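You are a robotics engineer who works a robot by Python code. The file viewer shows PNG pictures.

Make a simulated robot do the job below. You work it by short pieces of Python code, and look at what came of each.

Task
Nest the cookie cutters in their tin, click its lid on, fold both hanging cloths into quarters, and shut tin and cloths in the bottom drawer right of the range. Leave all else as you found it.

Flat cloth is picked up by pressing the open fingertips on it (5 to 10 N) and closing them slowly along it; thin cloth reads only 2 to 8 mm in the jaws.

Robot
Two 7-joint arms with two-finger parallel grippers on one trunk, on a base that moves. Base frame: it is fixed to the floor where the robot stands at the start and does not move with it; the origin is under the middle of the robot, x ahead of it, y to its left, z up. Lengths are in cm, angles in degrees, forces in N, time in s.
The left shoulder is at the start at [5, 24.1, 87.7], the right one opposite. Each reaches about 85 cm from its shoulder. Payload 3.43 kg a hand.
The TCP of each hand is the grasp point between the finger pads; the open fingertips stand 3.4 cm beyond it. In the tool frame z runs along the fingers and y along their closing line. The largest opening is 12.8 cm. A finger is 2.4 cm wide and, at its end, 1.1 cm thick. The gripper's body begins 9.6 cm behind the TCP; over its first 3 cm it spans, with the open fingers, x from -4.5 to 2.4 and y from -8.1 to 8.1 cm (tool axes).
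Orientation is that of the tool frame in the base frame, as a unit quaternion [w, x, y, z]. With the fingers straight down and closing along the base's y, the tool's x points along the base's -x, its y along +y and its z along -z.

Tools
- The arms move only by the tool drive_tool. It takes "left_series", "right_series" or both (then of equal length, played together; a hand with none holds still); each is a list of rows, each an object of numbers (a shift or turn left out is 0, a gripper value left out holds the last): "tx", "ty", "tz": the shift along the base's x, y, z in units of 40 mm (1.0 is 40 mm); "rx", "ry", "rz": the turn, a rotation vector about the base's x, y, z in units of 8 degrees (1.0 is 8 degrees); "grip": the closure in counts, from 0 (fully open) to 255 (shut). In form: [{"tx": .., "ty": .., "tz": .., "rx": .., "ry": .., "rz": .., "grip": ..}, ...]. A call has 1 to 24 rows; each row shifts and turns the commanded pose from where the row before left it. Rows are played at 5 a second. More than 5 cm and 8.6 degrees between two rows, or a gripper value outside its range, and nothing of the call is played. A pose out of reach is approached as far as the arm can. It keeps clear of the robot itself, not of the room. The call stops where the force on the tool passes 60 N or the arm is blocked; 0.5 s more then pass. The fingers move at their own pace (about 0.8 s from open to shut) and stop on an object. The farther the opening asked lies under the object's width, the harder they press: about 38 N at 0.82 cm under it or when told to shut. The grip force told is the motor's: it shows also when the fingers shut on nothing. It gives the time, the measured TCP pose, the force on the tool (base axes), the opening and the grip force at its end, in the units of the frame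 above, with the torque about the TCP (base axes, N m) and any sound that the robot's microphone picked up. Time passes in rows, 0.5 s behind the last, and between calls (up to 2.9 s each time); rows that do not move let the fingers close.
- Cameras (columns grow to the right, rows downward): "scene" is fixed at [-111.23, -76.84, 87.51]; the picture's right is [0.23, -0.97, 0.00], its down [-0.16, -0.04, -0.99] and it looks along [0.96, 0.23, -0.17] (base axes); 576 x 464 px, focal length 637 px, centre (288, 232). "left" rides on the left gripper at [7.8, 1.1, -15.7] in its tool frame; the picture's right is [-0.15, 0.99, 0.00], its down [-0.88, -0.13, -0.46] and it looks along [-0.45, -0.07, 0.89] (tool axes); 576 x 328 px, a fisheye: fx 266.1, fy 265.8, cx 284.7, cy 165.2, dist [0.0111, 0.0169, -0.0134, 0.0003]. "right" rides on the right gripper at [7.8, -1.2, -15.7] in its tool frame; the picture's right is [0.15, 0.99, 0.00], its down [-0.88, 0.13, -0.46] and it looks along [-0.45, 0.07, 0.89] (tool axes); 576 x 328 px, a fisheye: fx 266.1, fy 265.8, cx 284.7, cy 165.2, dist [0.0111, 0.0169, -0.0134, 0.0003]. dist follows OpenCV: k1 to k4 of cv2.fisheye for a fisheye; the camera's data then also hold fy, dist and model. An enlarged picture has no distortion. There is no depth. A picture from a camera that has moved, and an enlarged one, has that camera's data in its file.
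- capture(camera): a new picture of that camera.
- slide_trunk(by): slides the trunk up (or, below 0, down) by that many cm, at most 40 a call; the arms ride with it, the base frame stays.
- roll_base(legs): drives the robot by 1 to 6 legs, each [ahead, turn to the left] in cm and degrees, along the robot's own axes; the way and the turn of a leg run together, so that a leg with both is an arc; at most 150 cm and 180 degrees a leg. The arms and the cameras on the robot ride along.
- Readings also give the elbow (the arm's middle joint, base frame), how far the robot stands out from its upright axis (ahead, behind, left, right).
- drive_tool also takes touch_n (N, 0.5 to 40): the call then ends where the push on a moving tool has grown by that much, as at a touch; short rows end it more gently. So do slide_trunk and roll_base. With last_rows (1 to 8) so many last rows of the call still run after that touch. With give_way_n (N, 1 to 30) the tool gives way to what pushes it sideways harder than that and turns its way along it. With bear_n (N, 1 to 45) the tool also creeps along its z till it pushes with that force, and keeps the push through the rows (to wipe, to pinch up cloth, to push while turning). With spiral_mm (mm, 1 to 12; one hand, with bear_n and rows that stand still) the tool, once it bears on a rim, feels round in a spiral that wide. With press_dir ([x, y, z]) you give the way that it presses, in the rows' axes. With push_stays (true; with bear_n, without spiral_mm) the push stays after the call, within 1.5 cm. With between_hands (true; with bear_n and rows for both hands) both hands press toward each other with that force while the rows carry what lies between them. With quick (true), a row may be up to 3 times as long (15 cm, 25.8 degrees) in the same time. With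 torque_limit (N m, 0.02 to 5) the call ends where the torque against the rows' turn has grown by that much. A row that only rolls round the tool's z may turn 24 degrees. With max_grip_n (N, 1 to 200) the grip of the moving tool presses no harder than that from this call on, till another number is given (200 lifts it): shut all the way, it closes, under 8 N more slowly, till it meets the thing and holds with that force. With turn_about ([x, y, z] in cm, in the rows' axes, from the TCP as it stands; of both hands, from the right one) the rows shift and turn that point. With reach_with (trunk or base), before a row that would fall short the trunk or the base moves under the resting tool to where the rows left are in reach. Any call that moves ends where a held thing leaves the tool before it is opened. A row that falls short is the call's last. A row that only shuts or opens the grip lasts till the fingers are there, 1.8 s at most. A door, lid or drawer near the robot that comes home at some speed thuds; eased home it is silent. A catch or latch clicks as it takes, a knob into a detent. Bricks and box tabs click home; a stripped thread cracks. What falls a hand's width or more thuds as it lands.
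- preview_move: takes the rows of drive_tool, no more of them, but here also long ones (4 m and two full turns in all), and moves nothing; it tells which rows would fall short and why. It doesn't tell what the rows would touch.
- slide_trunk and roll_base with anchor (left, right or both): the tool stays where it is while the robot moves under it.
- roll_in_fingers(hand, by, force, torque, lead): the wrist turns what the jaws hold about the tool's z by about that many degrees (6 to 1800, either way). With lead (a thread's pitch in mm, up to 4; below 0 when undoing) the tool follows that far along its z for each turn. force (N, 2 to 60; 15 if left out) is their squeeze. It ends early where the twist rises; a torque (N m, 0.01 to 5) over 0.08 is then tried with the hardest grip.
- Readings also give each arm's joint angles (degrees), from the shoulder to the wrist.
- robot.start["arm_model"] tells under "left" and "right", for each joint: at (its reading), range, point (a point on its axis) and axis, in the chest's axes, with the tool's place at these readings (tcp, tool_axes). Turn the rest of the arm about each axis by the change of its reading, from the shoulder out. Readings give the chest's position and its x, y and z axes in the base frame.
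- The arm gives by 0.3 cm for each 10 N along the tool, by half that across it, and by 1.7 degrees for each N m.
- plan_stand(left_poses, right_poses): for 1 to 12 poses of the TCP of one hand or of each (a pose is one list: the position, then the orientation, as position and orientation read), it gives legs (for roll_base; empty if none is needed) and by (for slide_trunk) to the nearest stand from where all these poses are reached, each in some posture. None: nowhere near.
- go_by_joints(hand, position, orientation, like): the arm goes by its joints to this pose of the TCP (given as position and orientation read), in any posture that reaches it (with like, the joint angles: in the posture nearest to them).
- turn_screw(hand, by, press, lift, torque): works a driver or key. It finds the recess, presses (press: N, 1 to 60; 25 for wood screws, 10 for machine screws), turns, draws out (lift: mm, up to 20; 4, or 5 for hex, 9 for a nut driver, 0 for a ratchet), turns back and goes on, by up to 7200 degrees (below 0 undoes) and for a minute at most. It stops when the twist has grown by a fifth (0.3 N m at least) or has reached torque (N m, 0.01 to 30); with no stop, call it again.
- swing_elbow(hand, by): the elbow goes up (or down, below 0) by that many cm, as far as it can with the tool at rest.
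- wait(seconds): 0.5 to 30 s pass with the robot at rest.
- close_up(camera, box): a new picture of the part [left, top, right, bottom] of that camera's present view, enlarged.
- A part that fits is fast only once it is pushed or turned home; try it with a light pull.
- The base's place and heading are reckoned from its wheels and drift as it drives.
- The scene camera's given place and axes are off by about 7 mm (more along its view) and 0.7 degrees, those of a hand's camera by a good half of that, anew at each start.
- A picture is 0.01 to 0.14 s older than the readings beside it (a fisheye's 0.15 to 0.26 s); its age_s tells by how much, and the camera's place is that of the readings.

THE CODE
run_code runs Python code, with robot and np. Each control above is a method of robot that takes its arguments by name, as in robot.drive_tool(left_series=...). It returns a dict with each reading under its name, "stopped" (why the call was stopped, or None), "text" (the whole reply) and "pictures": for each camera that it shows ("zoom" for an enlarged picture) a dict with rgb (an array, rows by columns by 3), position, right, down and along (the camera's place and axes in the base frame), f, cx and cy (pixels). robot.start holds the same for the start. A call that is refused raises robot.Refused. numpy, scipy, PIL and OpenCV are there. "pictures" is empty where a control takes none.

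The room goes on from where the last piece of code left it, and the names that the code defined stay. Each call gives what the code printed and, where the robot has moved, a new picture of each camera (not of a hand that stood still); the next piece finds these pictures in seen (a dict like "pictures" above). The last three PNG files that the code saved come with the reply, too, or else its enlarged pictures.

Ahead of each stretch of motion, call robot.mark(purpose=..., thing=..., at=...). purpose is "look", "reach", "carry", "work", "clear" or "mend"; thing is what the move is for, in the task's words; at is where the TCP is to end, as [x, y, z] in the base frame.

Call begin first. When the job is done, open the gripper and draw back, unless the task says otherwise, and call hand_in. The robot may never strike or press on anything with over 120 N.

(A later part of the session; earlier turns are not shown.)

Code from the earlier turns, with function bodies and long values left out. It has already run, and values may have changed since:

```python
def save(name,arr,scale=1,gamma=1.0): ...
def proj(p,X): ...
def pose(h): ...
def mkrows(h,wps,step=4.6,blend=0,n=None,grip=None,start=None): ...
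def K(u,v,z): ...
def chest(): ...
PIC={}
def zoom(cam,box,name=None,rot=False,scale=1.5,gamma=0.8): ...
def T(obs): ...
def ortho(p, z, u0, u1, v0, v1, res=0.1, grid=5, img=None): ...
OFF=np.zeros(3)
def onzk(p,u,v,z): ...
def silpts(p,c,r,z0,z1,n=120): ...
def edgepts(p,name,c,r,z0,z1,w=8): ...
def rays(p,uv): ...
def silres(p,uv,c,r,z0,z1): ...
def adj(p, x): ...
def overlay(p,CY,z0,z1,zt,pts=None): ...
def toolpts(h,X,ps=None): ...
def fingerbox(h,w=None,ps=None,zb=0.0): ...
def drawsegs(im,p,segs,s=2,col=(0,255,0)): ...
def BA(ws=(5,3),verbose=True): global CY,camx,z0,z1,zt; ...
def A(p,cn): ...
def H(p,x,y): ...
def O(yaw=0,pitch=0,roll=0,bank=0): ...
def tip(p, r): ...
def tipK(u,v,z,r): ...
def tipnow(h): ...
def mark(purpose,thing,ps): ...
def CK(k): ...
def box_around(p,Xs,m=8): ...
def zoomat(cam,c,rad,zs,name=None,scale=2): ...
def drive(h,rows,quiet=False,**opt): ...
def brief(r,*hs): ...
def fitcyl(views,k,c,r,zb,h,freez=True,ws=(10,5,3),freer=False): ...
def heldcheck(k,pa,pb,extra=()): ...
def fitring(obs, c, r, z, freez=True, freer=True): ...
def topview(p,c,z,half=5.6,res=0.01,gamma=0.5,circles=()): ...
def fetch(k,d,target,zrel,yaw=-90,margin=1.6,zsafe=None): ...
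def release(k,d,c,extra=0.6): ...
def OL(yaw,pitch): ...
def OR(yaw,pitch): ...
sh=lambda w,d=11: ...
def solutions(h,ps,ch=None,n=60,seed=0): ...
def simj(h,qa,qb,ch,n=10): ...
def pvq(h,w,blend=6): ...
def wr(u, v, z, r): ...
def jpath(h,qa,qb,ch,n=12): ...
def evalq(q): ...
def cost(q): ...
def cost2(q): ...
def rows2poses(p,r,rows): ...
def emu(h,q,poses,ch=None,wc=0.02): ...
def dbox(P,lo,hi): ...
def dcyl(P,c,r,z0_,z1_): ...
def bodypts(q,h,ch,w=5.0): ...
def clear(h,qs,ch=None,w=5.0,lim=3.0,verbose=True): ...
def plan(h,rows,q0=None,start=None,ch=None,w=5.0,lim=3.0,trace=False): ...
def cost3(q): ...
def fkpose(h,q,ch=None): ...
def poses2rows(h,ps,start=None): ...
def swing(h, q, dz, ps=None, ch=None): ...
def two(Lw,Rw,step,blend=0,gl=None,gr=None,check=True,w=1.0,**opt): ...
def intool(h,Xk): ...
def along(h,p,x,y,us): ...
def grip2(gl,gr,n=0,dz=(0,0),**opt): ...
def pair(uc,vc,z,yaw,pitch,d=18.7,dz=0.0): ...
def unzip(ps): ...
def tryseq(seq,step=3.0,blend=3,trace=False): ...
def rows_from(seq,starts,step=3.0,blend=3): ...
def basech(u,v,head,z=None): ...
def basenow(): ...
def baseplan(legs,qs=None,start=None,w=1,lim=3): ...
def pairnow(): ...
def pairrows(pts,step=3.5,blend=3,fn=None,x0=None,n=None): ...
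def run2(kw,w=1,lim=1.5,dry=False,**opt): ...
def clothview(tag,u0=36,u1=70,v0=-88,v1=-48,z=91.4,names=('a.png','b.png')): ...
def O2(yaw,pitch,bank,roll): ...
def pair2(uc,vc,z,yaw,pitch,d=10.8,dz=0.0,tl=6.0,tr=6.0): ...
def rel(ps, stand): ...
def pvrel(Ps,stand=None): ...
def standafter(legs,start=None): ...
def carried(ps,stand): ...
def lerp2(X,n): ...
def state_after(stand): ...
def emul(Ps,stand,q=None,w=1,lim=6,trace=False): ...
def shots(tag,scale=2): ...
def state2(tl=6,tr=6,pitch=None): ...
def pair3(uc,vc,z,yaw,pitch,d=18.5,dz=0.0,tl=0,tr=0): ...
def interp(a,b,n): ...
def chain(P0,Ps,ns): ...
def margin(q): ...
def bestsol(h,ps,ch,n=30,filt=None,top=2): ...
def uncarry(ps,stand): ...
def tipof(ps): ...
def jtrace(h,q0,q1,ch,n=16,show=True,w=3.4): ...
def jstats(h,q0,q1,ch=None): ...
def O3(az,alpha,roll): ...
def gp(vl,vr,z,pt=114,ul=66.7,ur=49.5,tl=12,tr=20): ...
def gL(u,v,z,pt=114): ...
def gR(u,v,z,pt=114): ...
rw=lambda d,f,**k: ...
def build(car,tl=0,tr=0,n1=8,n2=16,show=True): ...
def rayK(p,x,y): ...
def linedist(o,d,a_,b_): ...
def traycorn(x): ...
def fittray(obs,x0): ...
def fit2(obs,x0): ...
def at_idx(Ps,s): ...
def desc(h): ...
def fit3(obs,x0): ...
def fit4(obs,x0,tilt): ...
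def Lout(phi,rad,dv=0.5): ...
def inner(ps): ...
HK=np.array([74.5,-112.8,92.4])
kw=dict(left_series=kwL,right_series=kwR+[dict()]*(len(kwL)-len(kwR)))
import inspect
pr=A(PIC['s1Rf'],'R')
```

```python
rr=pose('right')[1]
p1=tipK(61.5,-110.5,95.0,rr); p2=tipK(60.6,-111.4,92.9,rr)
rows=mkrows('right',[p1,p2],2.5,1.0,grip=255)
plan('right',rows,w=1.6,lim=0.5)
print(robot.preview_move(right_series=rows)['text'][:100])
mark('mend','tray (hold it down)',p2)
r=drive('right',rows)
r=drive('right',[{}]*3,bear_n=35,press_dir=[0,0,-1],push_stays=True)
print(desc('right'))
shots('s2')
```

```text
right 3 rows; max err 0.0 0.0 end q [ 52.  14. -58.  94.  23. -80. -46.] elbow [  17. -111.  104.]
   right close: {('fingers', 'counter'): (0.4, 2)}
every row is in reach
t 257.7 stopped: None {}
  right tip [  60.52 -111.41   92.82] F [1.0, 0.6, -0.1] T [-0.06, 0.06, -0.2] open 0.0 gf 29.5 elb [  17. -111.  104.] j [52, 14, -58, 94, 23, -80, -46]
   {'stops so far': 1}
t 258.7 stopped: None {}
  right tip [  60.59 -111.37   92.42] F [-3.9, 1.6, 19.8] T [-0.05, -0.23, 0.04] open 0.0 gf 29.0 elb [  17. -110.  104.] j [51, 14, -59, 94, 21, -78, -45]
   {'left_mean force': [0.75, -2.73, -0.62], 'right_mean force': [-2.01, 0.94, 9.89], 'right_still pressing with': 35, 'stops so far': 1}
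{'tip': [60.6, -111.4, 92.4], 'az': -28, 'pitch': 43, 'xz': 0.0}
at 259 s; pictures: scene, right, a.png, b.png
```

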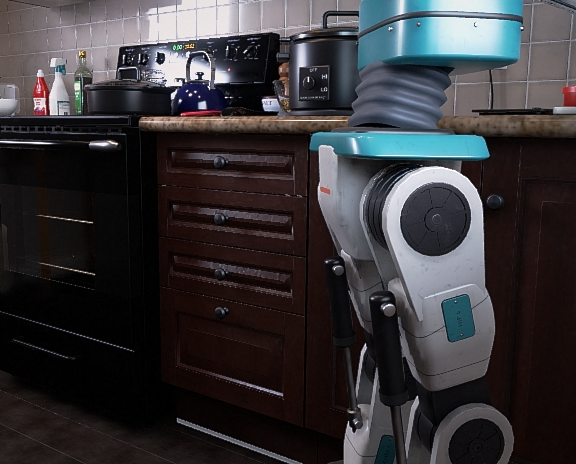

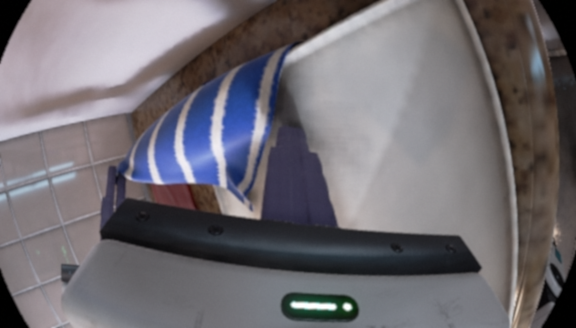

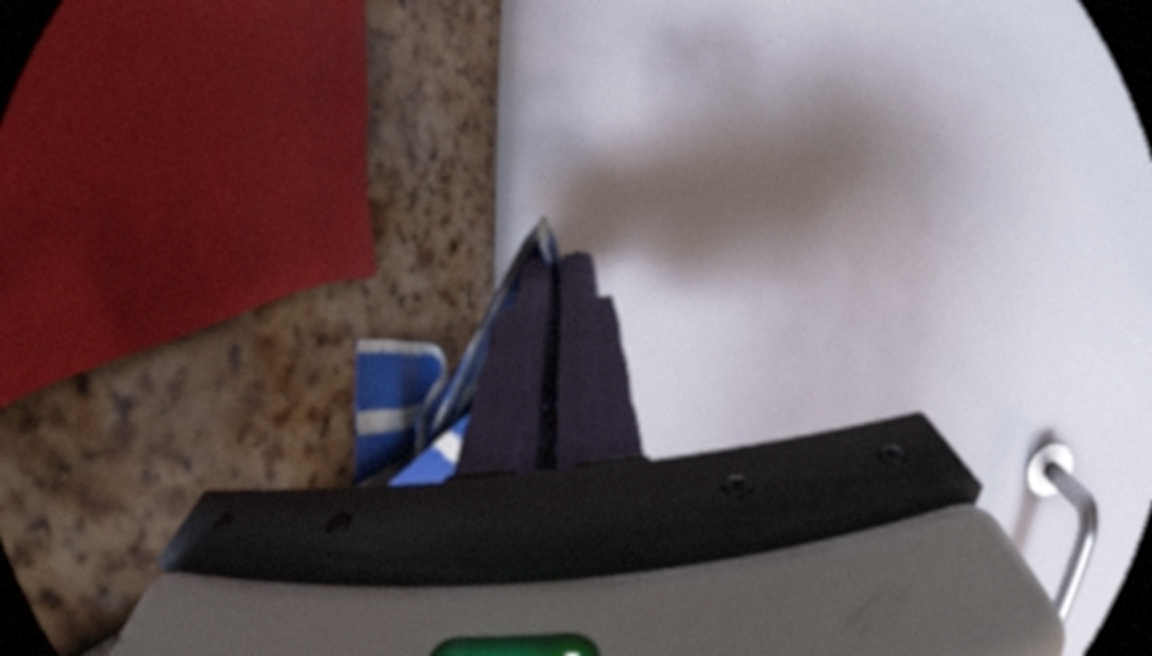

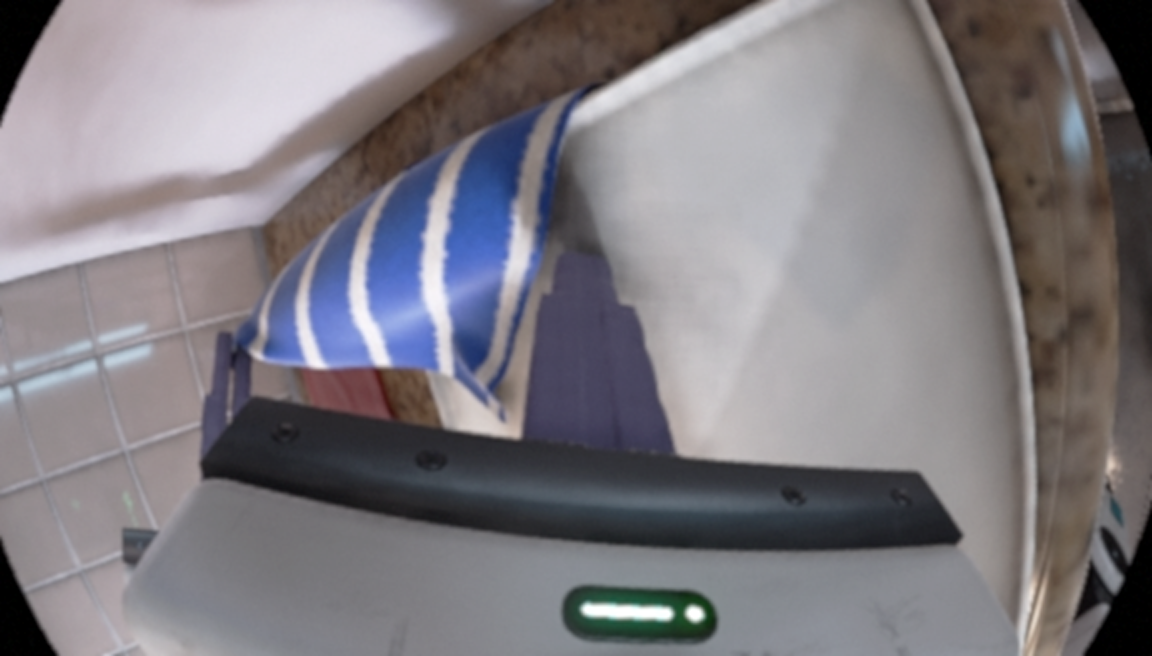

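```python
rl=pose('left')[1]
tg=tipK(*Lout(52,18.0,0.0),rl)
rows=mkrows('left',[tg],0.5)
print(len(rows),Lout(52,18.0,0.0))
plan('left',rows,w=1.6,lim=0.5)
tx=robot.preview_move(left_series=rows)['text'];print(tx[:200])
if 'every row' in tx:
    mark('mend','blue cloth',tg)
    r=drive('left',rows,touch_n=12)
    brief(r)
    print('rad',np.linalg.norm(tipnow('left')-HK))
    shots('s3')
```

```text
12 [  88.68 -112.8   103.48]
left 12 rows; max err 0.0 0.0 end q [  96.   28. -125.   56.    8.    3.   15.] elbow [ 66. -65. 125.]
   left close: {}
every row is in reach
t 261.2 stopped: stopped in row 10 (left hand): the force on the tool changed by as much as was asked; the commanded pose now lies on the row's line, as far along as the tool got {}
  left tip [  86.36 -112.76  102.36] F [-1.8, -1.5, 1.1] T [0.41, -0.2, -0.13] open 0.25 gf 37.8 elb [ 67. -64. 124.] j [96, 30, -124, 61, 7, 0, 15]
   {'right_still pressing with': 35, 'stops so far': 1, 'stopped in row 10 (left hand)': "the force on the tool changed by as much as was asked; the commanded pose now lies on the row's line, as far along as the tool got"}
t 261.2 stopped: stopped in row 10 (left hand): the force on the tool changed by as much as was asked; the commanded pose now lies on the row's line, as far along as the tool got {}
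  left tip [  86.36 -112.76  102.36] F [-1.8, -1.5, 1.1] T [0.41, -0.2, -0.13] open 0.25 gf 37.8 elb [ 67. -64. 124.] j [96, 30, -124, 61, 7, 0, 15]
  right tip [  61.01 -111.33   92.43] F [-0.2, -1.6, 33.8] T [-0.45, -0.35, 0.34] open 0.0 gf 29.5 elb [  16. -110.  104.] j [50, 14, -59, 94, 20, -76, -45]
   {'right_still pressing with': 35, 'stops so far': 1, 'stopped in row 10 (left hand)': "the force on the tool changed by as much as was asked; the commanded pose now lies on the row's line, as far along as the tool got"}
rad 15.489055807351061
at 262 s; pictures: scene, right, left, a.png, b.png
```

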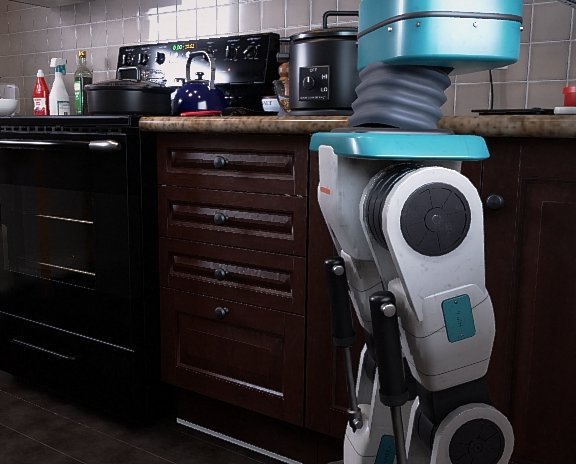

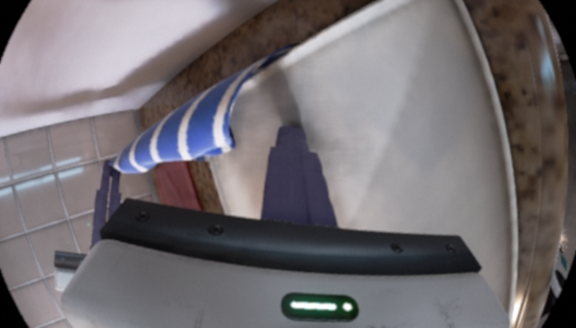

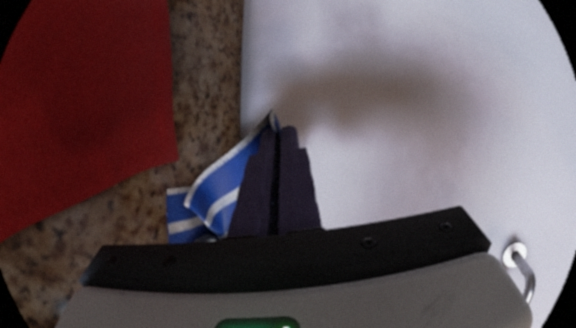

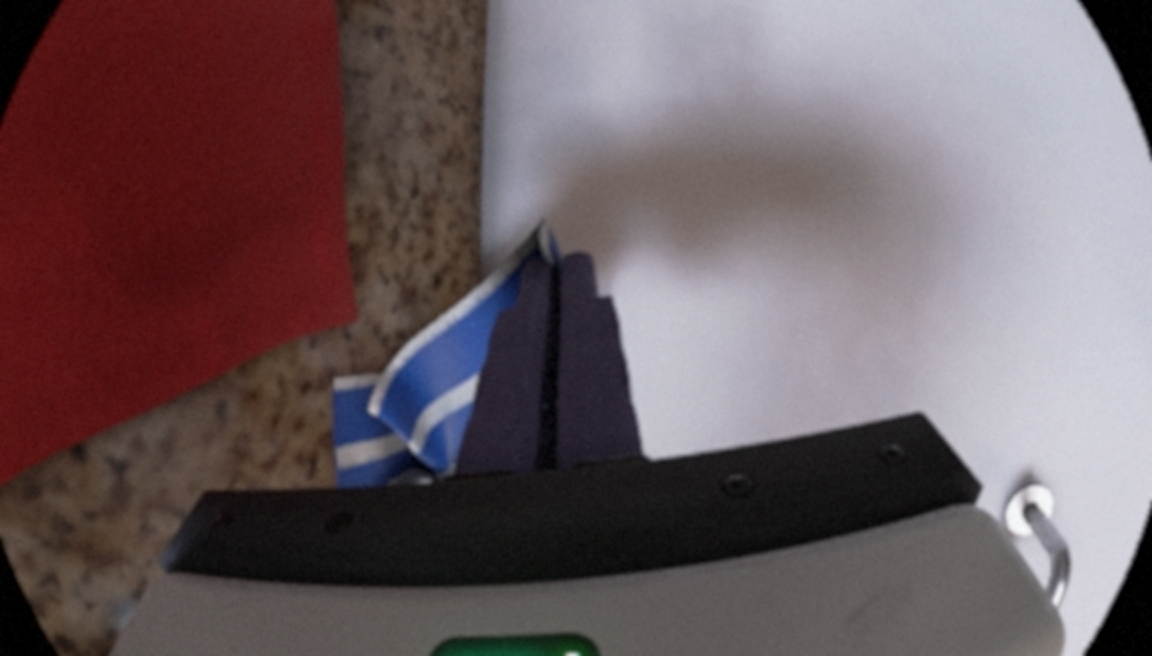

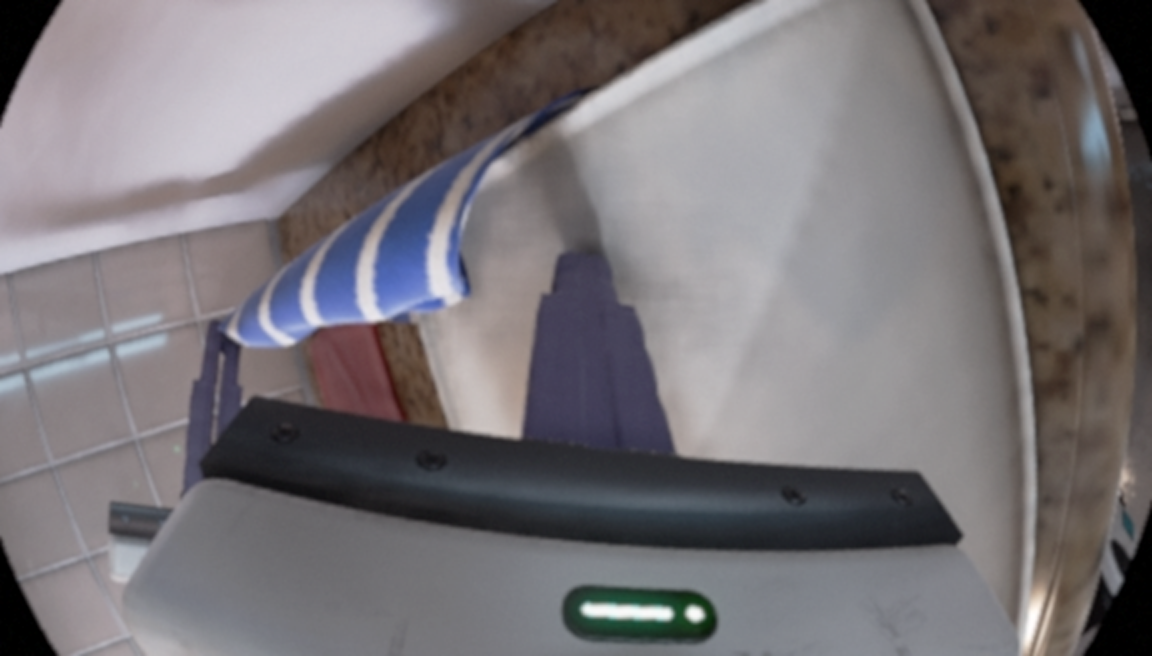

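```python
pz=zoom('left',[150,150,290,260],'a.png',False,2)
pz2=zoom('right',[100,20,320,200],'b.png',False,2)
pl=A(PIC['s3Lf'],'L'); pr=A(PIC['s3Rf'],'R')
for X in [HK,(74.5,-116,93),(78,-115,91.4),(80,-112,92),(80,-112,96)]:
    print(X,(proj(pl,K(*X)+OFF)*2).round(0),(proj(pr,K(*X)+OFF)*2).round(0))
```

```text
[  74.5 -112.8   92.4] [394. 502.] [415. 282.]
(74.5, -116, 93) [439. 483.] [396. 231.]
(78, -115, 91.4) [402. 426.] [398. 253.]
(80, -112, 92) [368. 407.] [386. 301.]
(80, -112, 96) [429. 420.] [333. 314.]
at 262 s; pictures: a.png, b.png
```

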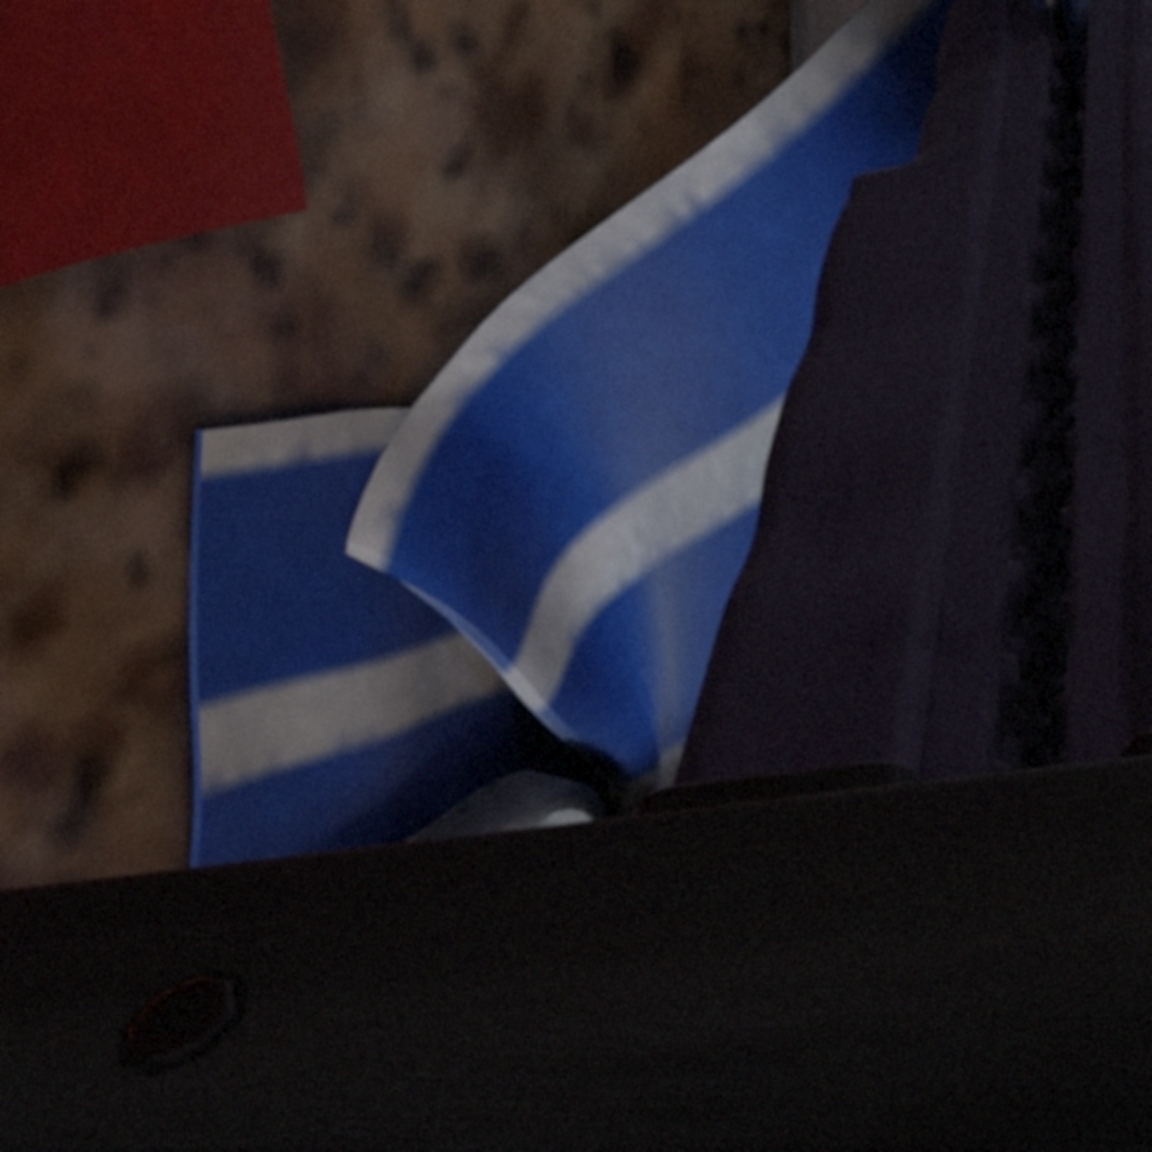

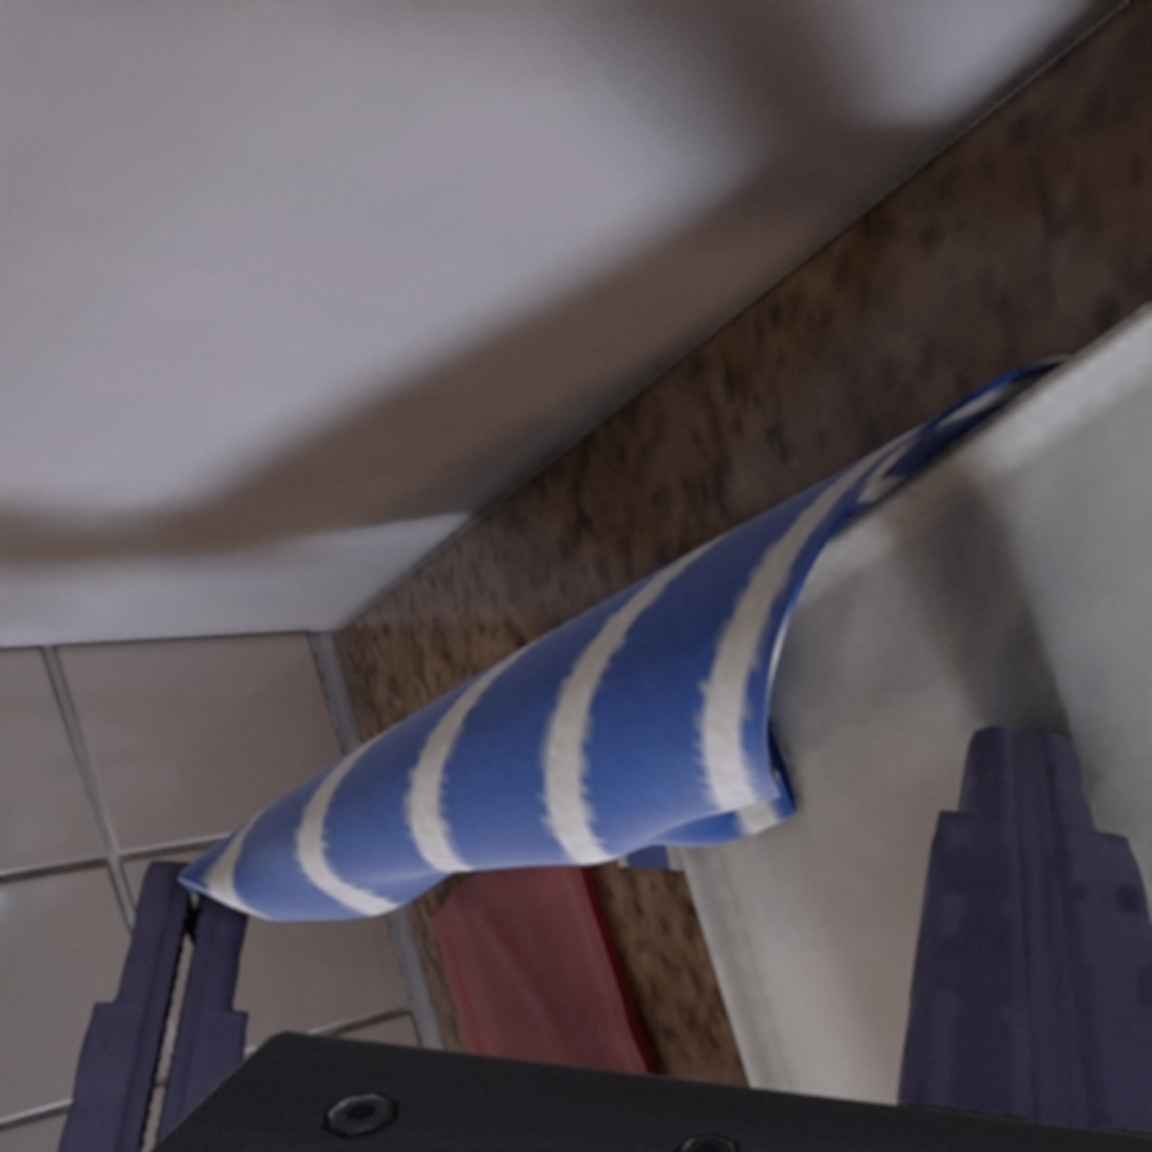

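```python
rr=pose('right')[1]
def OL(az,p): return O(az,p,90)
def OR_(az,p): return O(az,p,-90)
print((OL(-69,67)*pose('left')[1].inv()).magnitude()*57.3,(OR_(-28,43)*rr.inv()).magnitude()*57.3)
for az,pt in[(-28,43),(-28,35),(-35,35),(-40,40)]:
    Rw=[tipK(60.3,-111.5,93.6,rr),tipK(51,-113.5,93.8,OR_(az,pt)),tipK(48.7,-113.8,92.9,OR_(az,pt))]
    rows=mkrows('right',Rw,3,1); plan('right',rows,w=1.6,lim=1.0); print(robot.preview_move(right_series=rows)['text'][:100])
for az in(-60,-52):
    Lw=[tipK(91,-117,105,OL(az,68)),tipK(93,-117.5,112,OL(az,72)),tipK(92,-117,121,OL(az,76))]
    rows=mkrows('left',Lw,2,2); plan('left',rows,w=1.6,lim=2,trace=True); print(robot.preview_move(left_series=rows)['text'][:200])
```

```text
1.2733919339877424 1.664697844168203
right 7 rows; max err 0.0 0.0 end q [ 42.  35. -54. 118.  26. -80. -44.] elbow [   5. -114.  104.]
   right close: {('upper arm', 'sill'): (0.3, 6), ('elbow', 'sill'): (-1.0, 6), ('fingers', 'counter'): (0.4, 6)}
every row is in reach
right 6 rows; max err 0.0 0.0 end q [ 47.  31. -53. 113.  34. -87. -47.] elbow [   8. -114.  105.]
   right close: {('upper arm', 'sill'): (0.9, 5), ('elbow', 'sill'): (-0.4, 5), ('fingers', 'counter'): (0.6, 5)}
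every row is in reach
right 6 rows; max err 0.0 0.0 end q [ 47.  28. -53. 113.  29. -92. -41.] elbow [   9. -113.  104.]
   right close: {('upper arm', 'sill'): (0.8, 5), ('elbow', 'sill'): (-0.5, 5), ('fingers', 'counter'): (0.6, 5)}
every row is in reach
right 6 rows; max err 0.0 0.0 end q [ 44.  27. -55. 115.  20. -92. -34.] elbow [   9. -112.  103.]
   right close: {('upper arm', 'sill'): (0.6, 5), ('elbow', 'sill'): (-0.7, 5), ('fingers', 'counter'): (0.5, 5)}
every row is in reach
left 13 rows; max err 0.0 0.0 end q [ 112.   14. -144.   45.   17.    3.   32.] elbow [ 62. -70. 133.]
      [  97.   28. -125.   59.    8.   -0.   16.] [ 66. -65. 125.] [ 78. -90. 113.]
      [  97.   24. -128.   55.   10.   -1.   18.] [ 65. -67. 125.] [ 78. -92. 114.]
      [  98.   19. -132.   49.   13.   -1.   21.] [ 64. -69. 125.] [ 78. -93. 115.]
      [  98.   15. -136.   43.   16.    0.   24.] [ 63. -71. 125.] [ 79. -95. 115.]
      [  99.   13. -139.   40.   18.    2.   26.] [ 63. -72. 126.] [ 79. -95. 117.]
      [ 100.   13. -140.   38.   18.    3.   27.] [ 63. -72. 126.] [ 79. -95. 118.]
      [ 101.   13. -140.   37.   18.    4.   28.] [ 62. -72. 127.] [ 80. -95. 119.]
      [ 102.   13. -141.   37.   18.    4.   29.] [ 62. -72. 128.] [ 80. -95. 121.]
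      [ 105.   13. -141.   39.   17.    4.   29.] [ 62. -71. 129.] [ 80. -95. 123.]
      [ 107.   14. -142.   41.   17.    3.   30.] [ 62. -71. 130.] [ 79. -95. 124.]
      [ 110.   14. -143.   43.   17.    3.   31.] [ 62. -70. 131.] [ 79. -95. 126.]
      [ 112.   14. -143.   44.   18.    3.   32.] [ 62. -70. 132.] [ 79. -94. 127.]
      [ 112.   14. -144.   45.   17.    3.   32.] [ 62. -70. 133.] [ 79. -94. 128.]
   left close: {}
every row is in reach
left 15 rows; max err 0.4 0.7 end q [ 114.   12. -142.   48.   51.  -10.    1.] elbow [ 61. -71. 133.]
      [  97.   28. -125.   60.    8.   -1.   16.] [ 66. -65. 125.] [ 78. -90. 113.]
      [  98.   26. -128.   59.   10.   -4.   18.] [ 66. -66. 125.] [ 77. -91. 114.]
      [  99.   22. -131.   56.   13.   -6.   20.] [ 65. -68. 126.] [ 77. -93. 114.]
      [ 100.   18. -135.   53.   18.   -8.   21.] [ 64. -69. 126.] [ 76. -94. 114.]
      [ 100.   14. -140.   49.   24.   -9.   22.] [ 63. -71. 126.] [ 76. -96. 115.]
      [ 101.   10. -144.   46.   31.   -9.   22.] [ 62. -73. 127.] [ 76. -97. 115.]
      [ 102.    9. -146.   44.   36.   -9.   19.] [ 61. -73. 127.] [ 76. -97. 117.]
      [ 103.    9. -146.   43.   39.   -8.   16.] [ 61. -73. 128.] [ 76. -97. 118.]
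      [ 104.    9. -146.   41.   43.   -7.   13.] [ 61. -73. 128.] [ 77. -97. 120.]
      [ 105.    9. -146.   42.   46.   -7.    9.] [ 61. -73. 129.] [ 77. -97. 121.]
      [ 108.   10. -145.   44.   47.   -8.    8.] [ 61. -72. 130.] [ 77. -97. 123.]
      [ 110.   11. -144.   45.   48.   -9.    6.] [ 61. -72. 131.] [ 76. -97. 124.]
      [ 112.   11. -144.   47.   49.   -9.    4.] [ 61. -71. 132.] [ 76. -97. 126.]
      [ 113.   12. -143.   48.   50.  -10.    3.] [ 61. -71. 133.] [ 76. -96. 127.]
      [ 114.   12. -142.   48.   51.  -10.    1.] [ 61. -71. 133.] [ 76. -96. 128.]
   left close: {}
every row is in reach
at 262 s; pictures: scene
```

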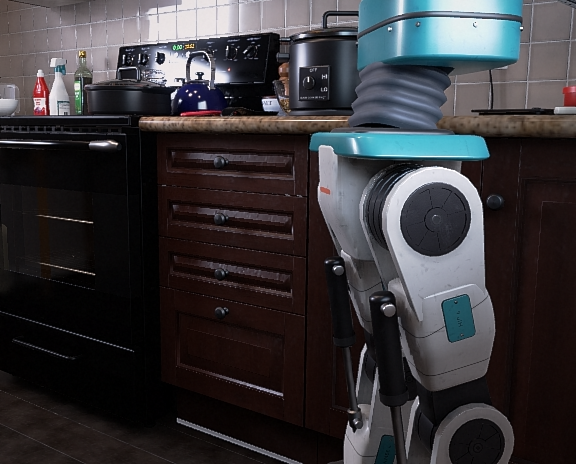

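```python
pr=A(PIC['s3Rf'],'R')
for px in [(920,5),(975,160),(1010,290),(1028,400),(1033,520),(1027,630)]:
    print(px,np.round(onzk(pr,px[0]/2,px[1]/2,93.2),1))
for v_,az,pt in[(-106,-28,43),(-106,-28,35),(-106,-40,43),(-104,-45,45),(-106,-50,48)]:
    Rw=[tipK(60.3,-111.3,93.6,rr),tipK(50.5,v_-1,93.8,OR_(az,pt)),tipK(47.6,v_,92.9,OR_(az,pt))]
    rows=mkrows('right',Rw,3,1); plan('right',rows,w=1.6,lim=2.0); print(robot.preview_move(right_series=rows)['text'][:100])
```

```text
(920, 5) [  46.7 -117.1   93.2]
(975, 160) [  46.4 -113.1   93.2]
(1010, 290) [  45.9 -109.9   93.2]
(1028, 400) [  45.4 -107.2   93.2]
(1033, 520) [  45.  -103.7   93.2]
(1027, 630) [ 44.4 -99.8  93.2]
right 7 rows; max err 0.0 0.0 end q [ 40.  29. -60. 127.  17. -90. -36.] elbow [   7. -112.  102.]
   right close: {('upper arm', 'sill'): (0.5, 6), ('elbow', 'sill'): (-0.8, 6), ('fingers', 'counter'): (0.4, 6)}
every row is in reach
right 7 rows; max err 0.0 0.0 end q [ 45.  25. -58. 122.  27. -96. -38.] elbow [  10. -112.  103.]
   right close: {('upper arm', 'sill'): (0.8, 6), ('elbow', 'sill'): (-0.5, 6), ('fingers', 'counter'): (0.6, 6)}
every row is in reach
right 7 rows; max err 0.0 0.0 end q [  41.   21.  -63.  124.    9. -101.  -26.] elbow [  11. -110.  101.]
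   right close: {('elbow', 'sill'): (0.7, 6), ('fingers', 'counter'): (0.4, 6)}
every row is in reach
right 8 rows; max err 0.0 0.0 end q [  40.   16.  -67.  123.    1. -107.  -21.] elbow [  13. -108.  100.]
   right close: {('elbow', 'sill'): (1.3, 1), ('fingers', 'counter'): (0.4, 7)}
every row is in reach
right 8 rows; max err 0.0 0.0 end q [  39.   15.  -67.  121.   -4. -107.  -19.] elbow [  13. -107.   99.]
   right close: {('elbow', 'sill'): (1.3, 1), ('fingers', 'counter'): (0.3, 7)}
every row is in reach
at 262 s; pictures: scene
```

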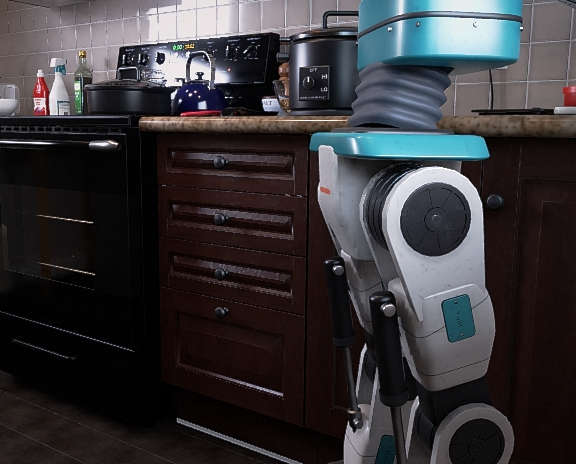

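```python
pR=tipK(60.8,-111.3,93.1,pose('right')[1])
rowsR=mkrows('right',[pR],1,0,n=2)
pL=tipK(91,-116.5,104.5,OL(-64,68))
rowsL=mkrows('left',[pL],0.9,0)
mark('mend','blue cloth',pL)
r=drive('right',rowsR)
r=drive('left',rowsL,touch_n=8)
shots('s4')
```

```text
t 262.4 stopped: None {}
  right tip [  60.99 -111.33   92.44] F [4.9, -3.8, 23.7] T [-0.41, -0.36, 0.25] open 0.0 gf 29.5 elb [  17. -110.  104.] j [50, 14, -59, 94, 20, -76, -45]
   {'stops so far': 1}
t 265.8 stopped: stopped in row 9 (left hand): the force on the tool changed by as much as was asked; the commanded pose now lies on the row's line, as far along as the tool got {}
  left tip [  90.34 -116.77  103.92] F [-0.6, 0.8, -0.7] T [-0.01, 0.04, -0.18] open 0.25 gf 38.1 elb [ 64. -71. 124.] j [95, 17, -132, 40, 12, 7, 23]
   {'stops so far': 1, 'stopped in row 9 (left hand)': "the force on the tool changed by as much as was asked; the commanded pose now lies on the row's line, as far along as the tool got"}
at 266 s; pictures: scene, left, a.png, b.png
```

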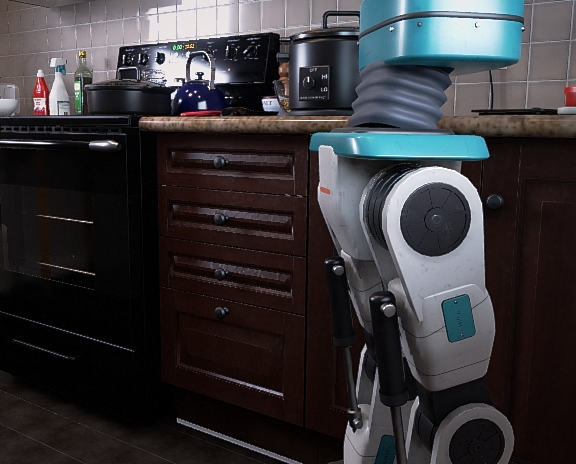

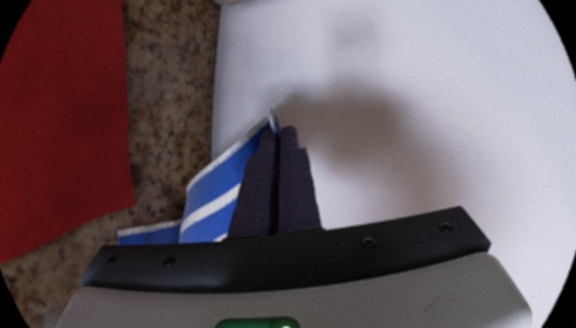

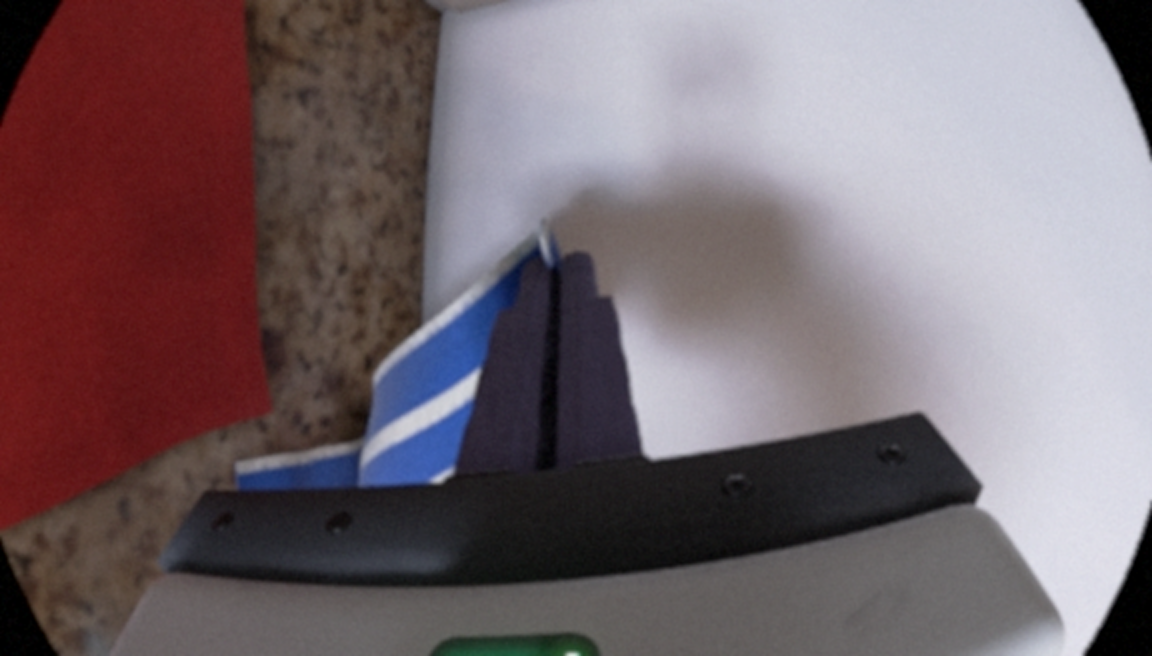

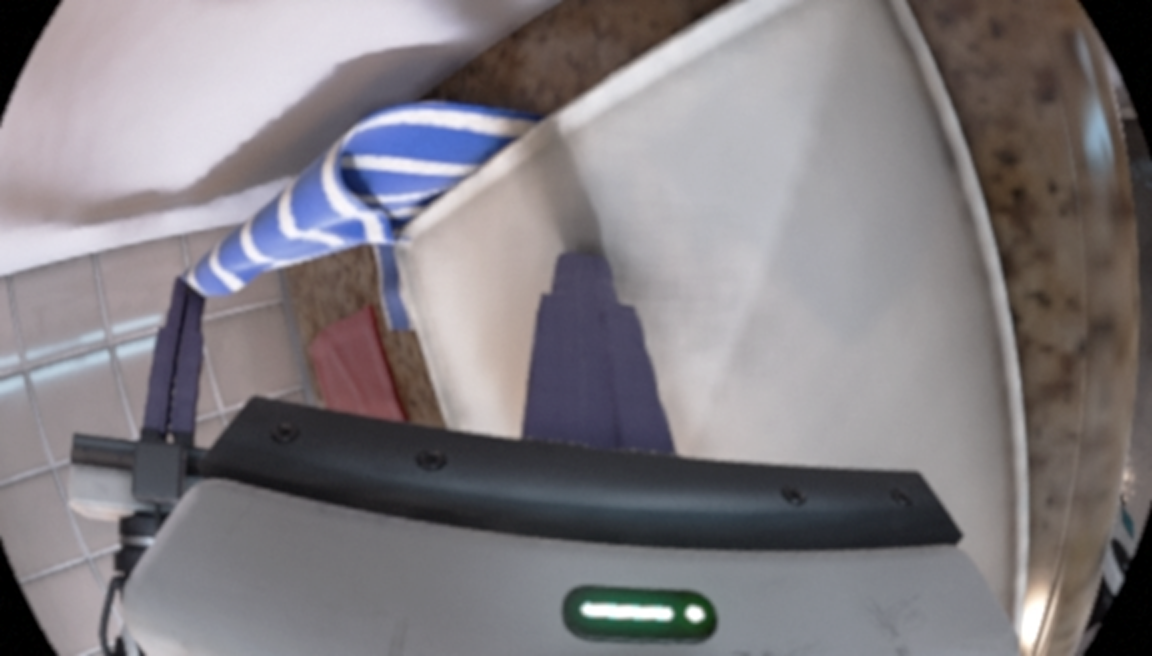

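```python
r=drive('right',[dict(tz=0.2),dict(tz=0.2)])
pr=A(robot.capture(camera='right')['pictures']['right'],'R'); PIC['s5Rf']=pr
for px in [(540,120),(410,235),(410,330),(392,330)]:
    print(px,np.round(onzk(A(PIC['s4Rf'],'R'),px[0]/2,px[1]/2,93.2),1),np.round(onzk(A(PIC['s4Rf'],'R'),px[0]/2,px[1]/2,91.5),1))
shots('s5')
```

```text
t 267.5 stopped: None {}
  right tip [  61.1  -111.31   93.95] F [-0.1, 0.1, 0.7] T [0.16, -0.12, -0.06] open 0.0 gf 29.6 elb [  17. -111.  104.] j [52, 14, -58, 95, 21, -78, -45]
   {'stops so far': 1}
(540, 120) [  60.8 -118.    93.2] [  62.5 -118.6   91.5]
(410, 235) [  72.7 -115.5   93.2] [  75.8 -115.9   91.5]
(410, 330) [  75.1 -110.1   93.2] [  78.6 -109.9   91.5]
(392, 330) [  77.7 -110.2   93.2] [  81.4 -110.    91.5]
at 268 s; pictures: scene, right, a.png, b.png
```

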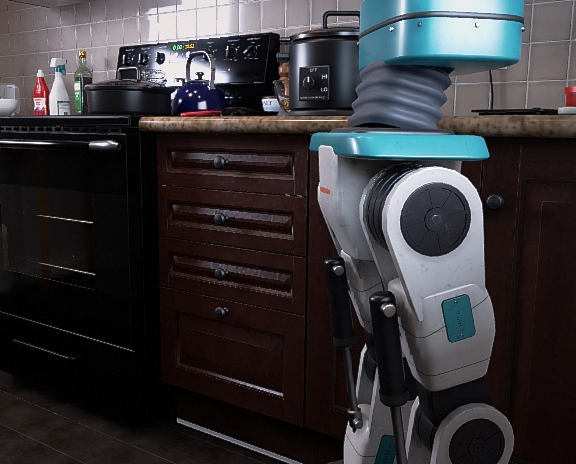

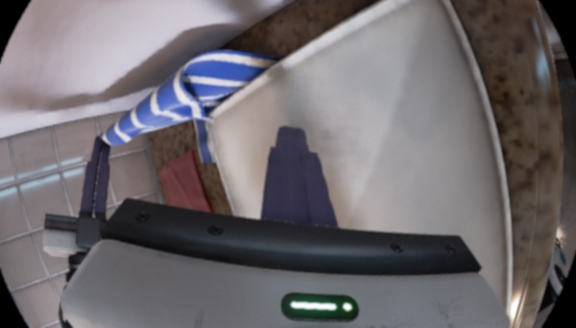

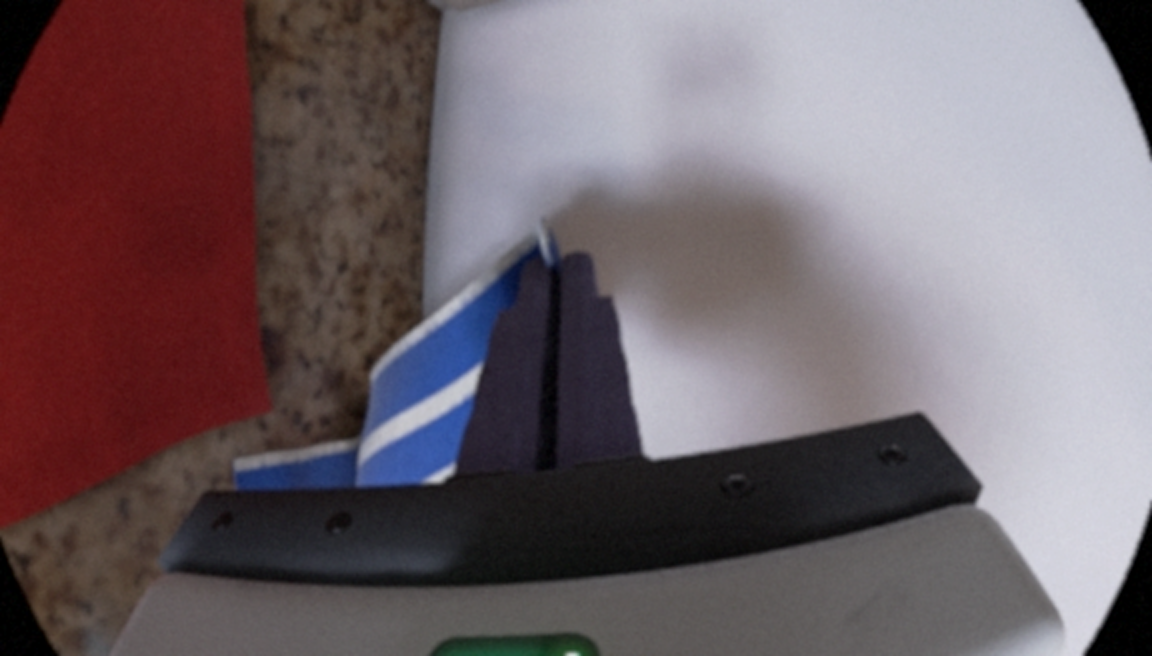

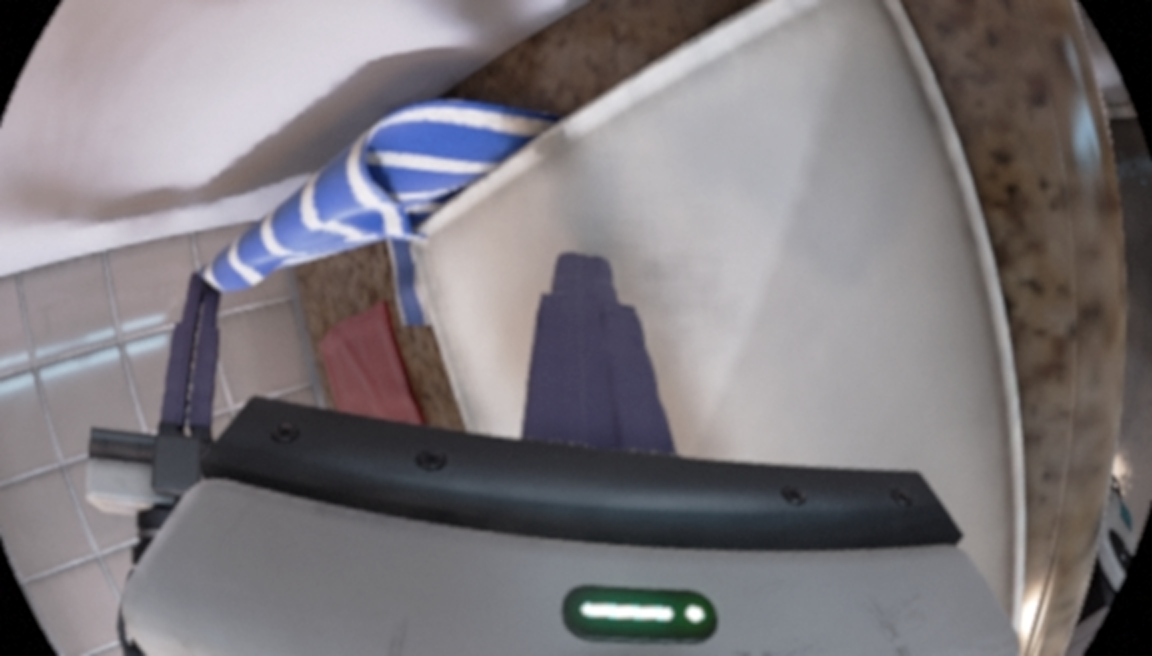

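```python
pL=tipK(91.5,-117.5,109.5,OL(-63,70))
rowsL=mkrows('left',[pL],0.9,0)
plan('left',rowsL,w=1.6,lim=2)
mark('mend','blue cloth',pL)
r=drive('left',rowsL,touch_n=7)
shots('s6')
a=PIC['s5Rf']['rgb'].astype(float); b=PIC['s6Rf']['rgb'].astype(float)
save('c.png',np.dstack([a.mean(2),b.mean(2),b.mean(2)]).astype(np.uint8),2,1.0)
```

```text
left 8 rows; max err 0.0 0.0 end q [ 100.   15. -136.   40.   11.    5.   29.] elbow [ 63. -71. 126.]
   left close: {}
t 270.3 stopped: None {}
  left tip [  91.59 -117.48  109.49] F [0.2, -0.8, -1.2] T [0.05, 0.1, -0.35] open 0.25 gf 37.9 elb [ 63. -71. 127.] j [101, 15, -138, 39, 14, 6, 28]
   {'stops so far': 1}
at 271 s; pictures: scene, left, a.png, b.png, c.png
```

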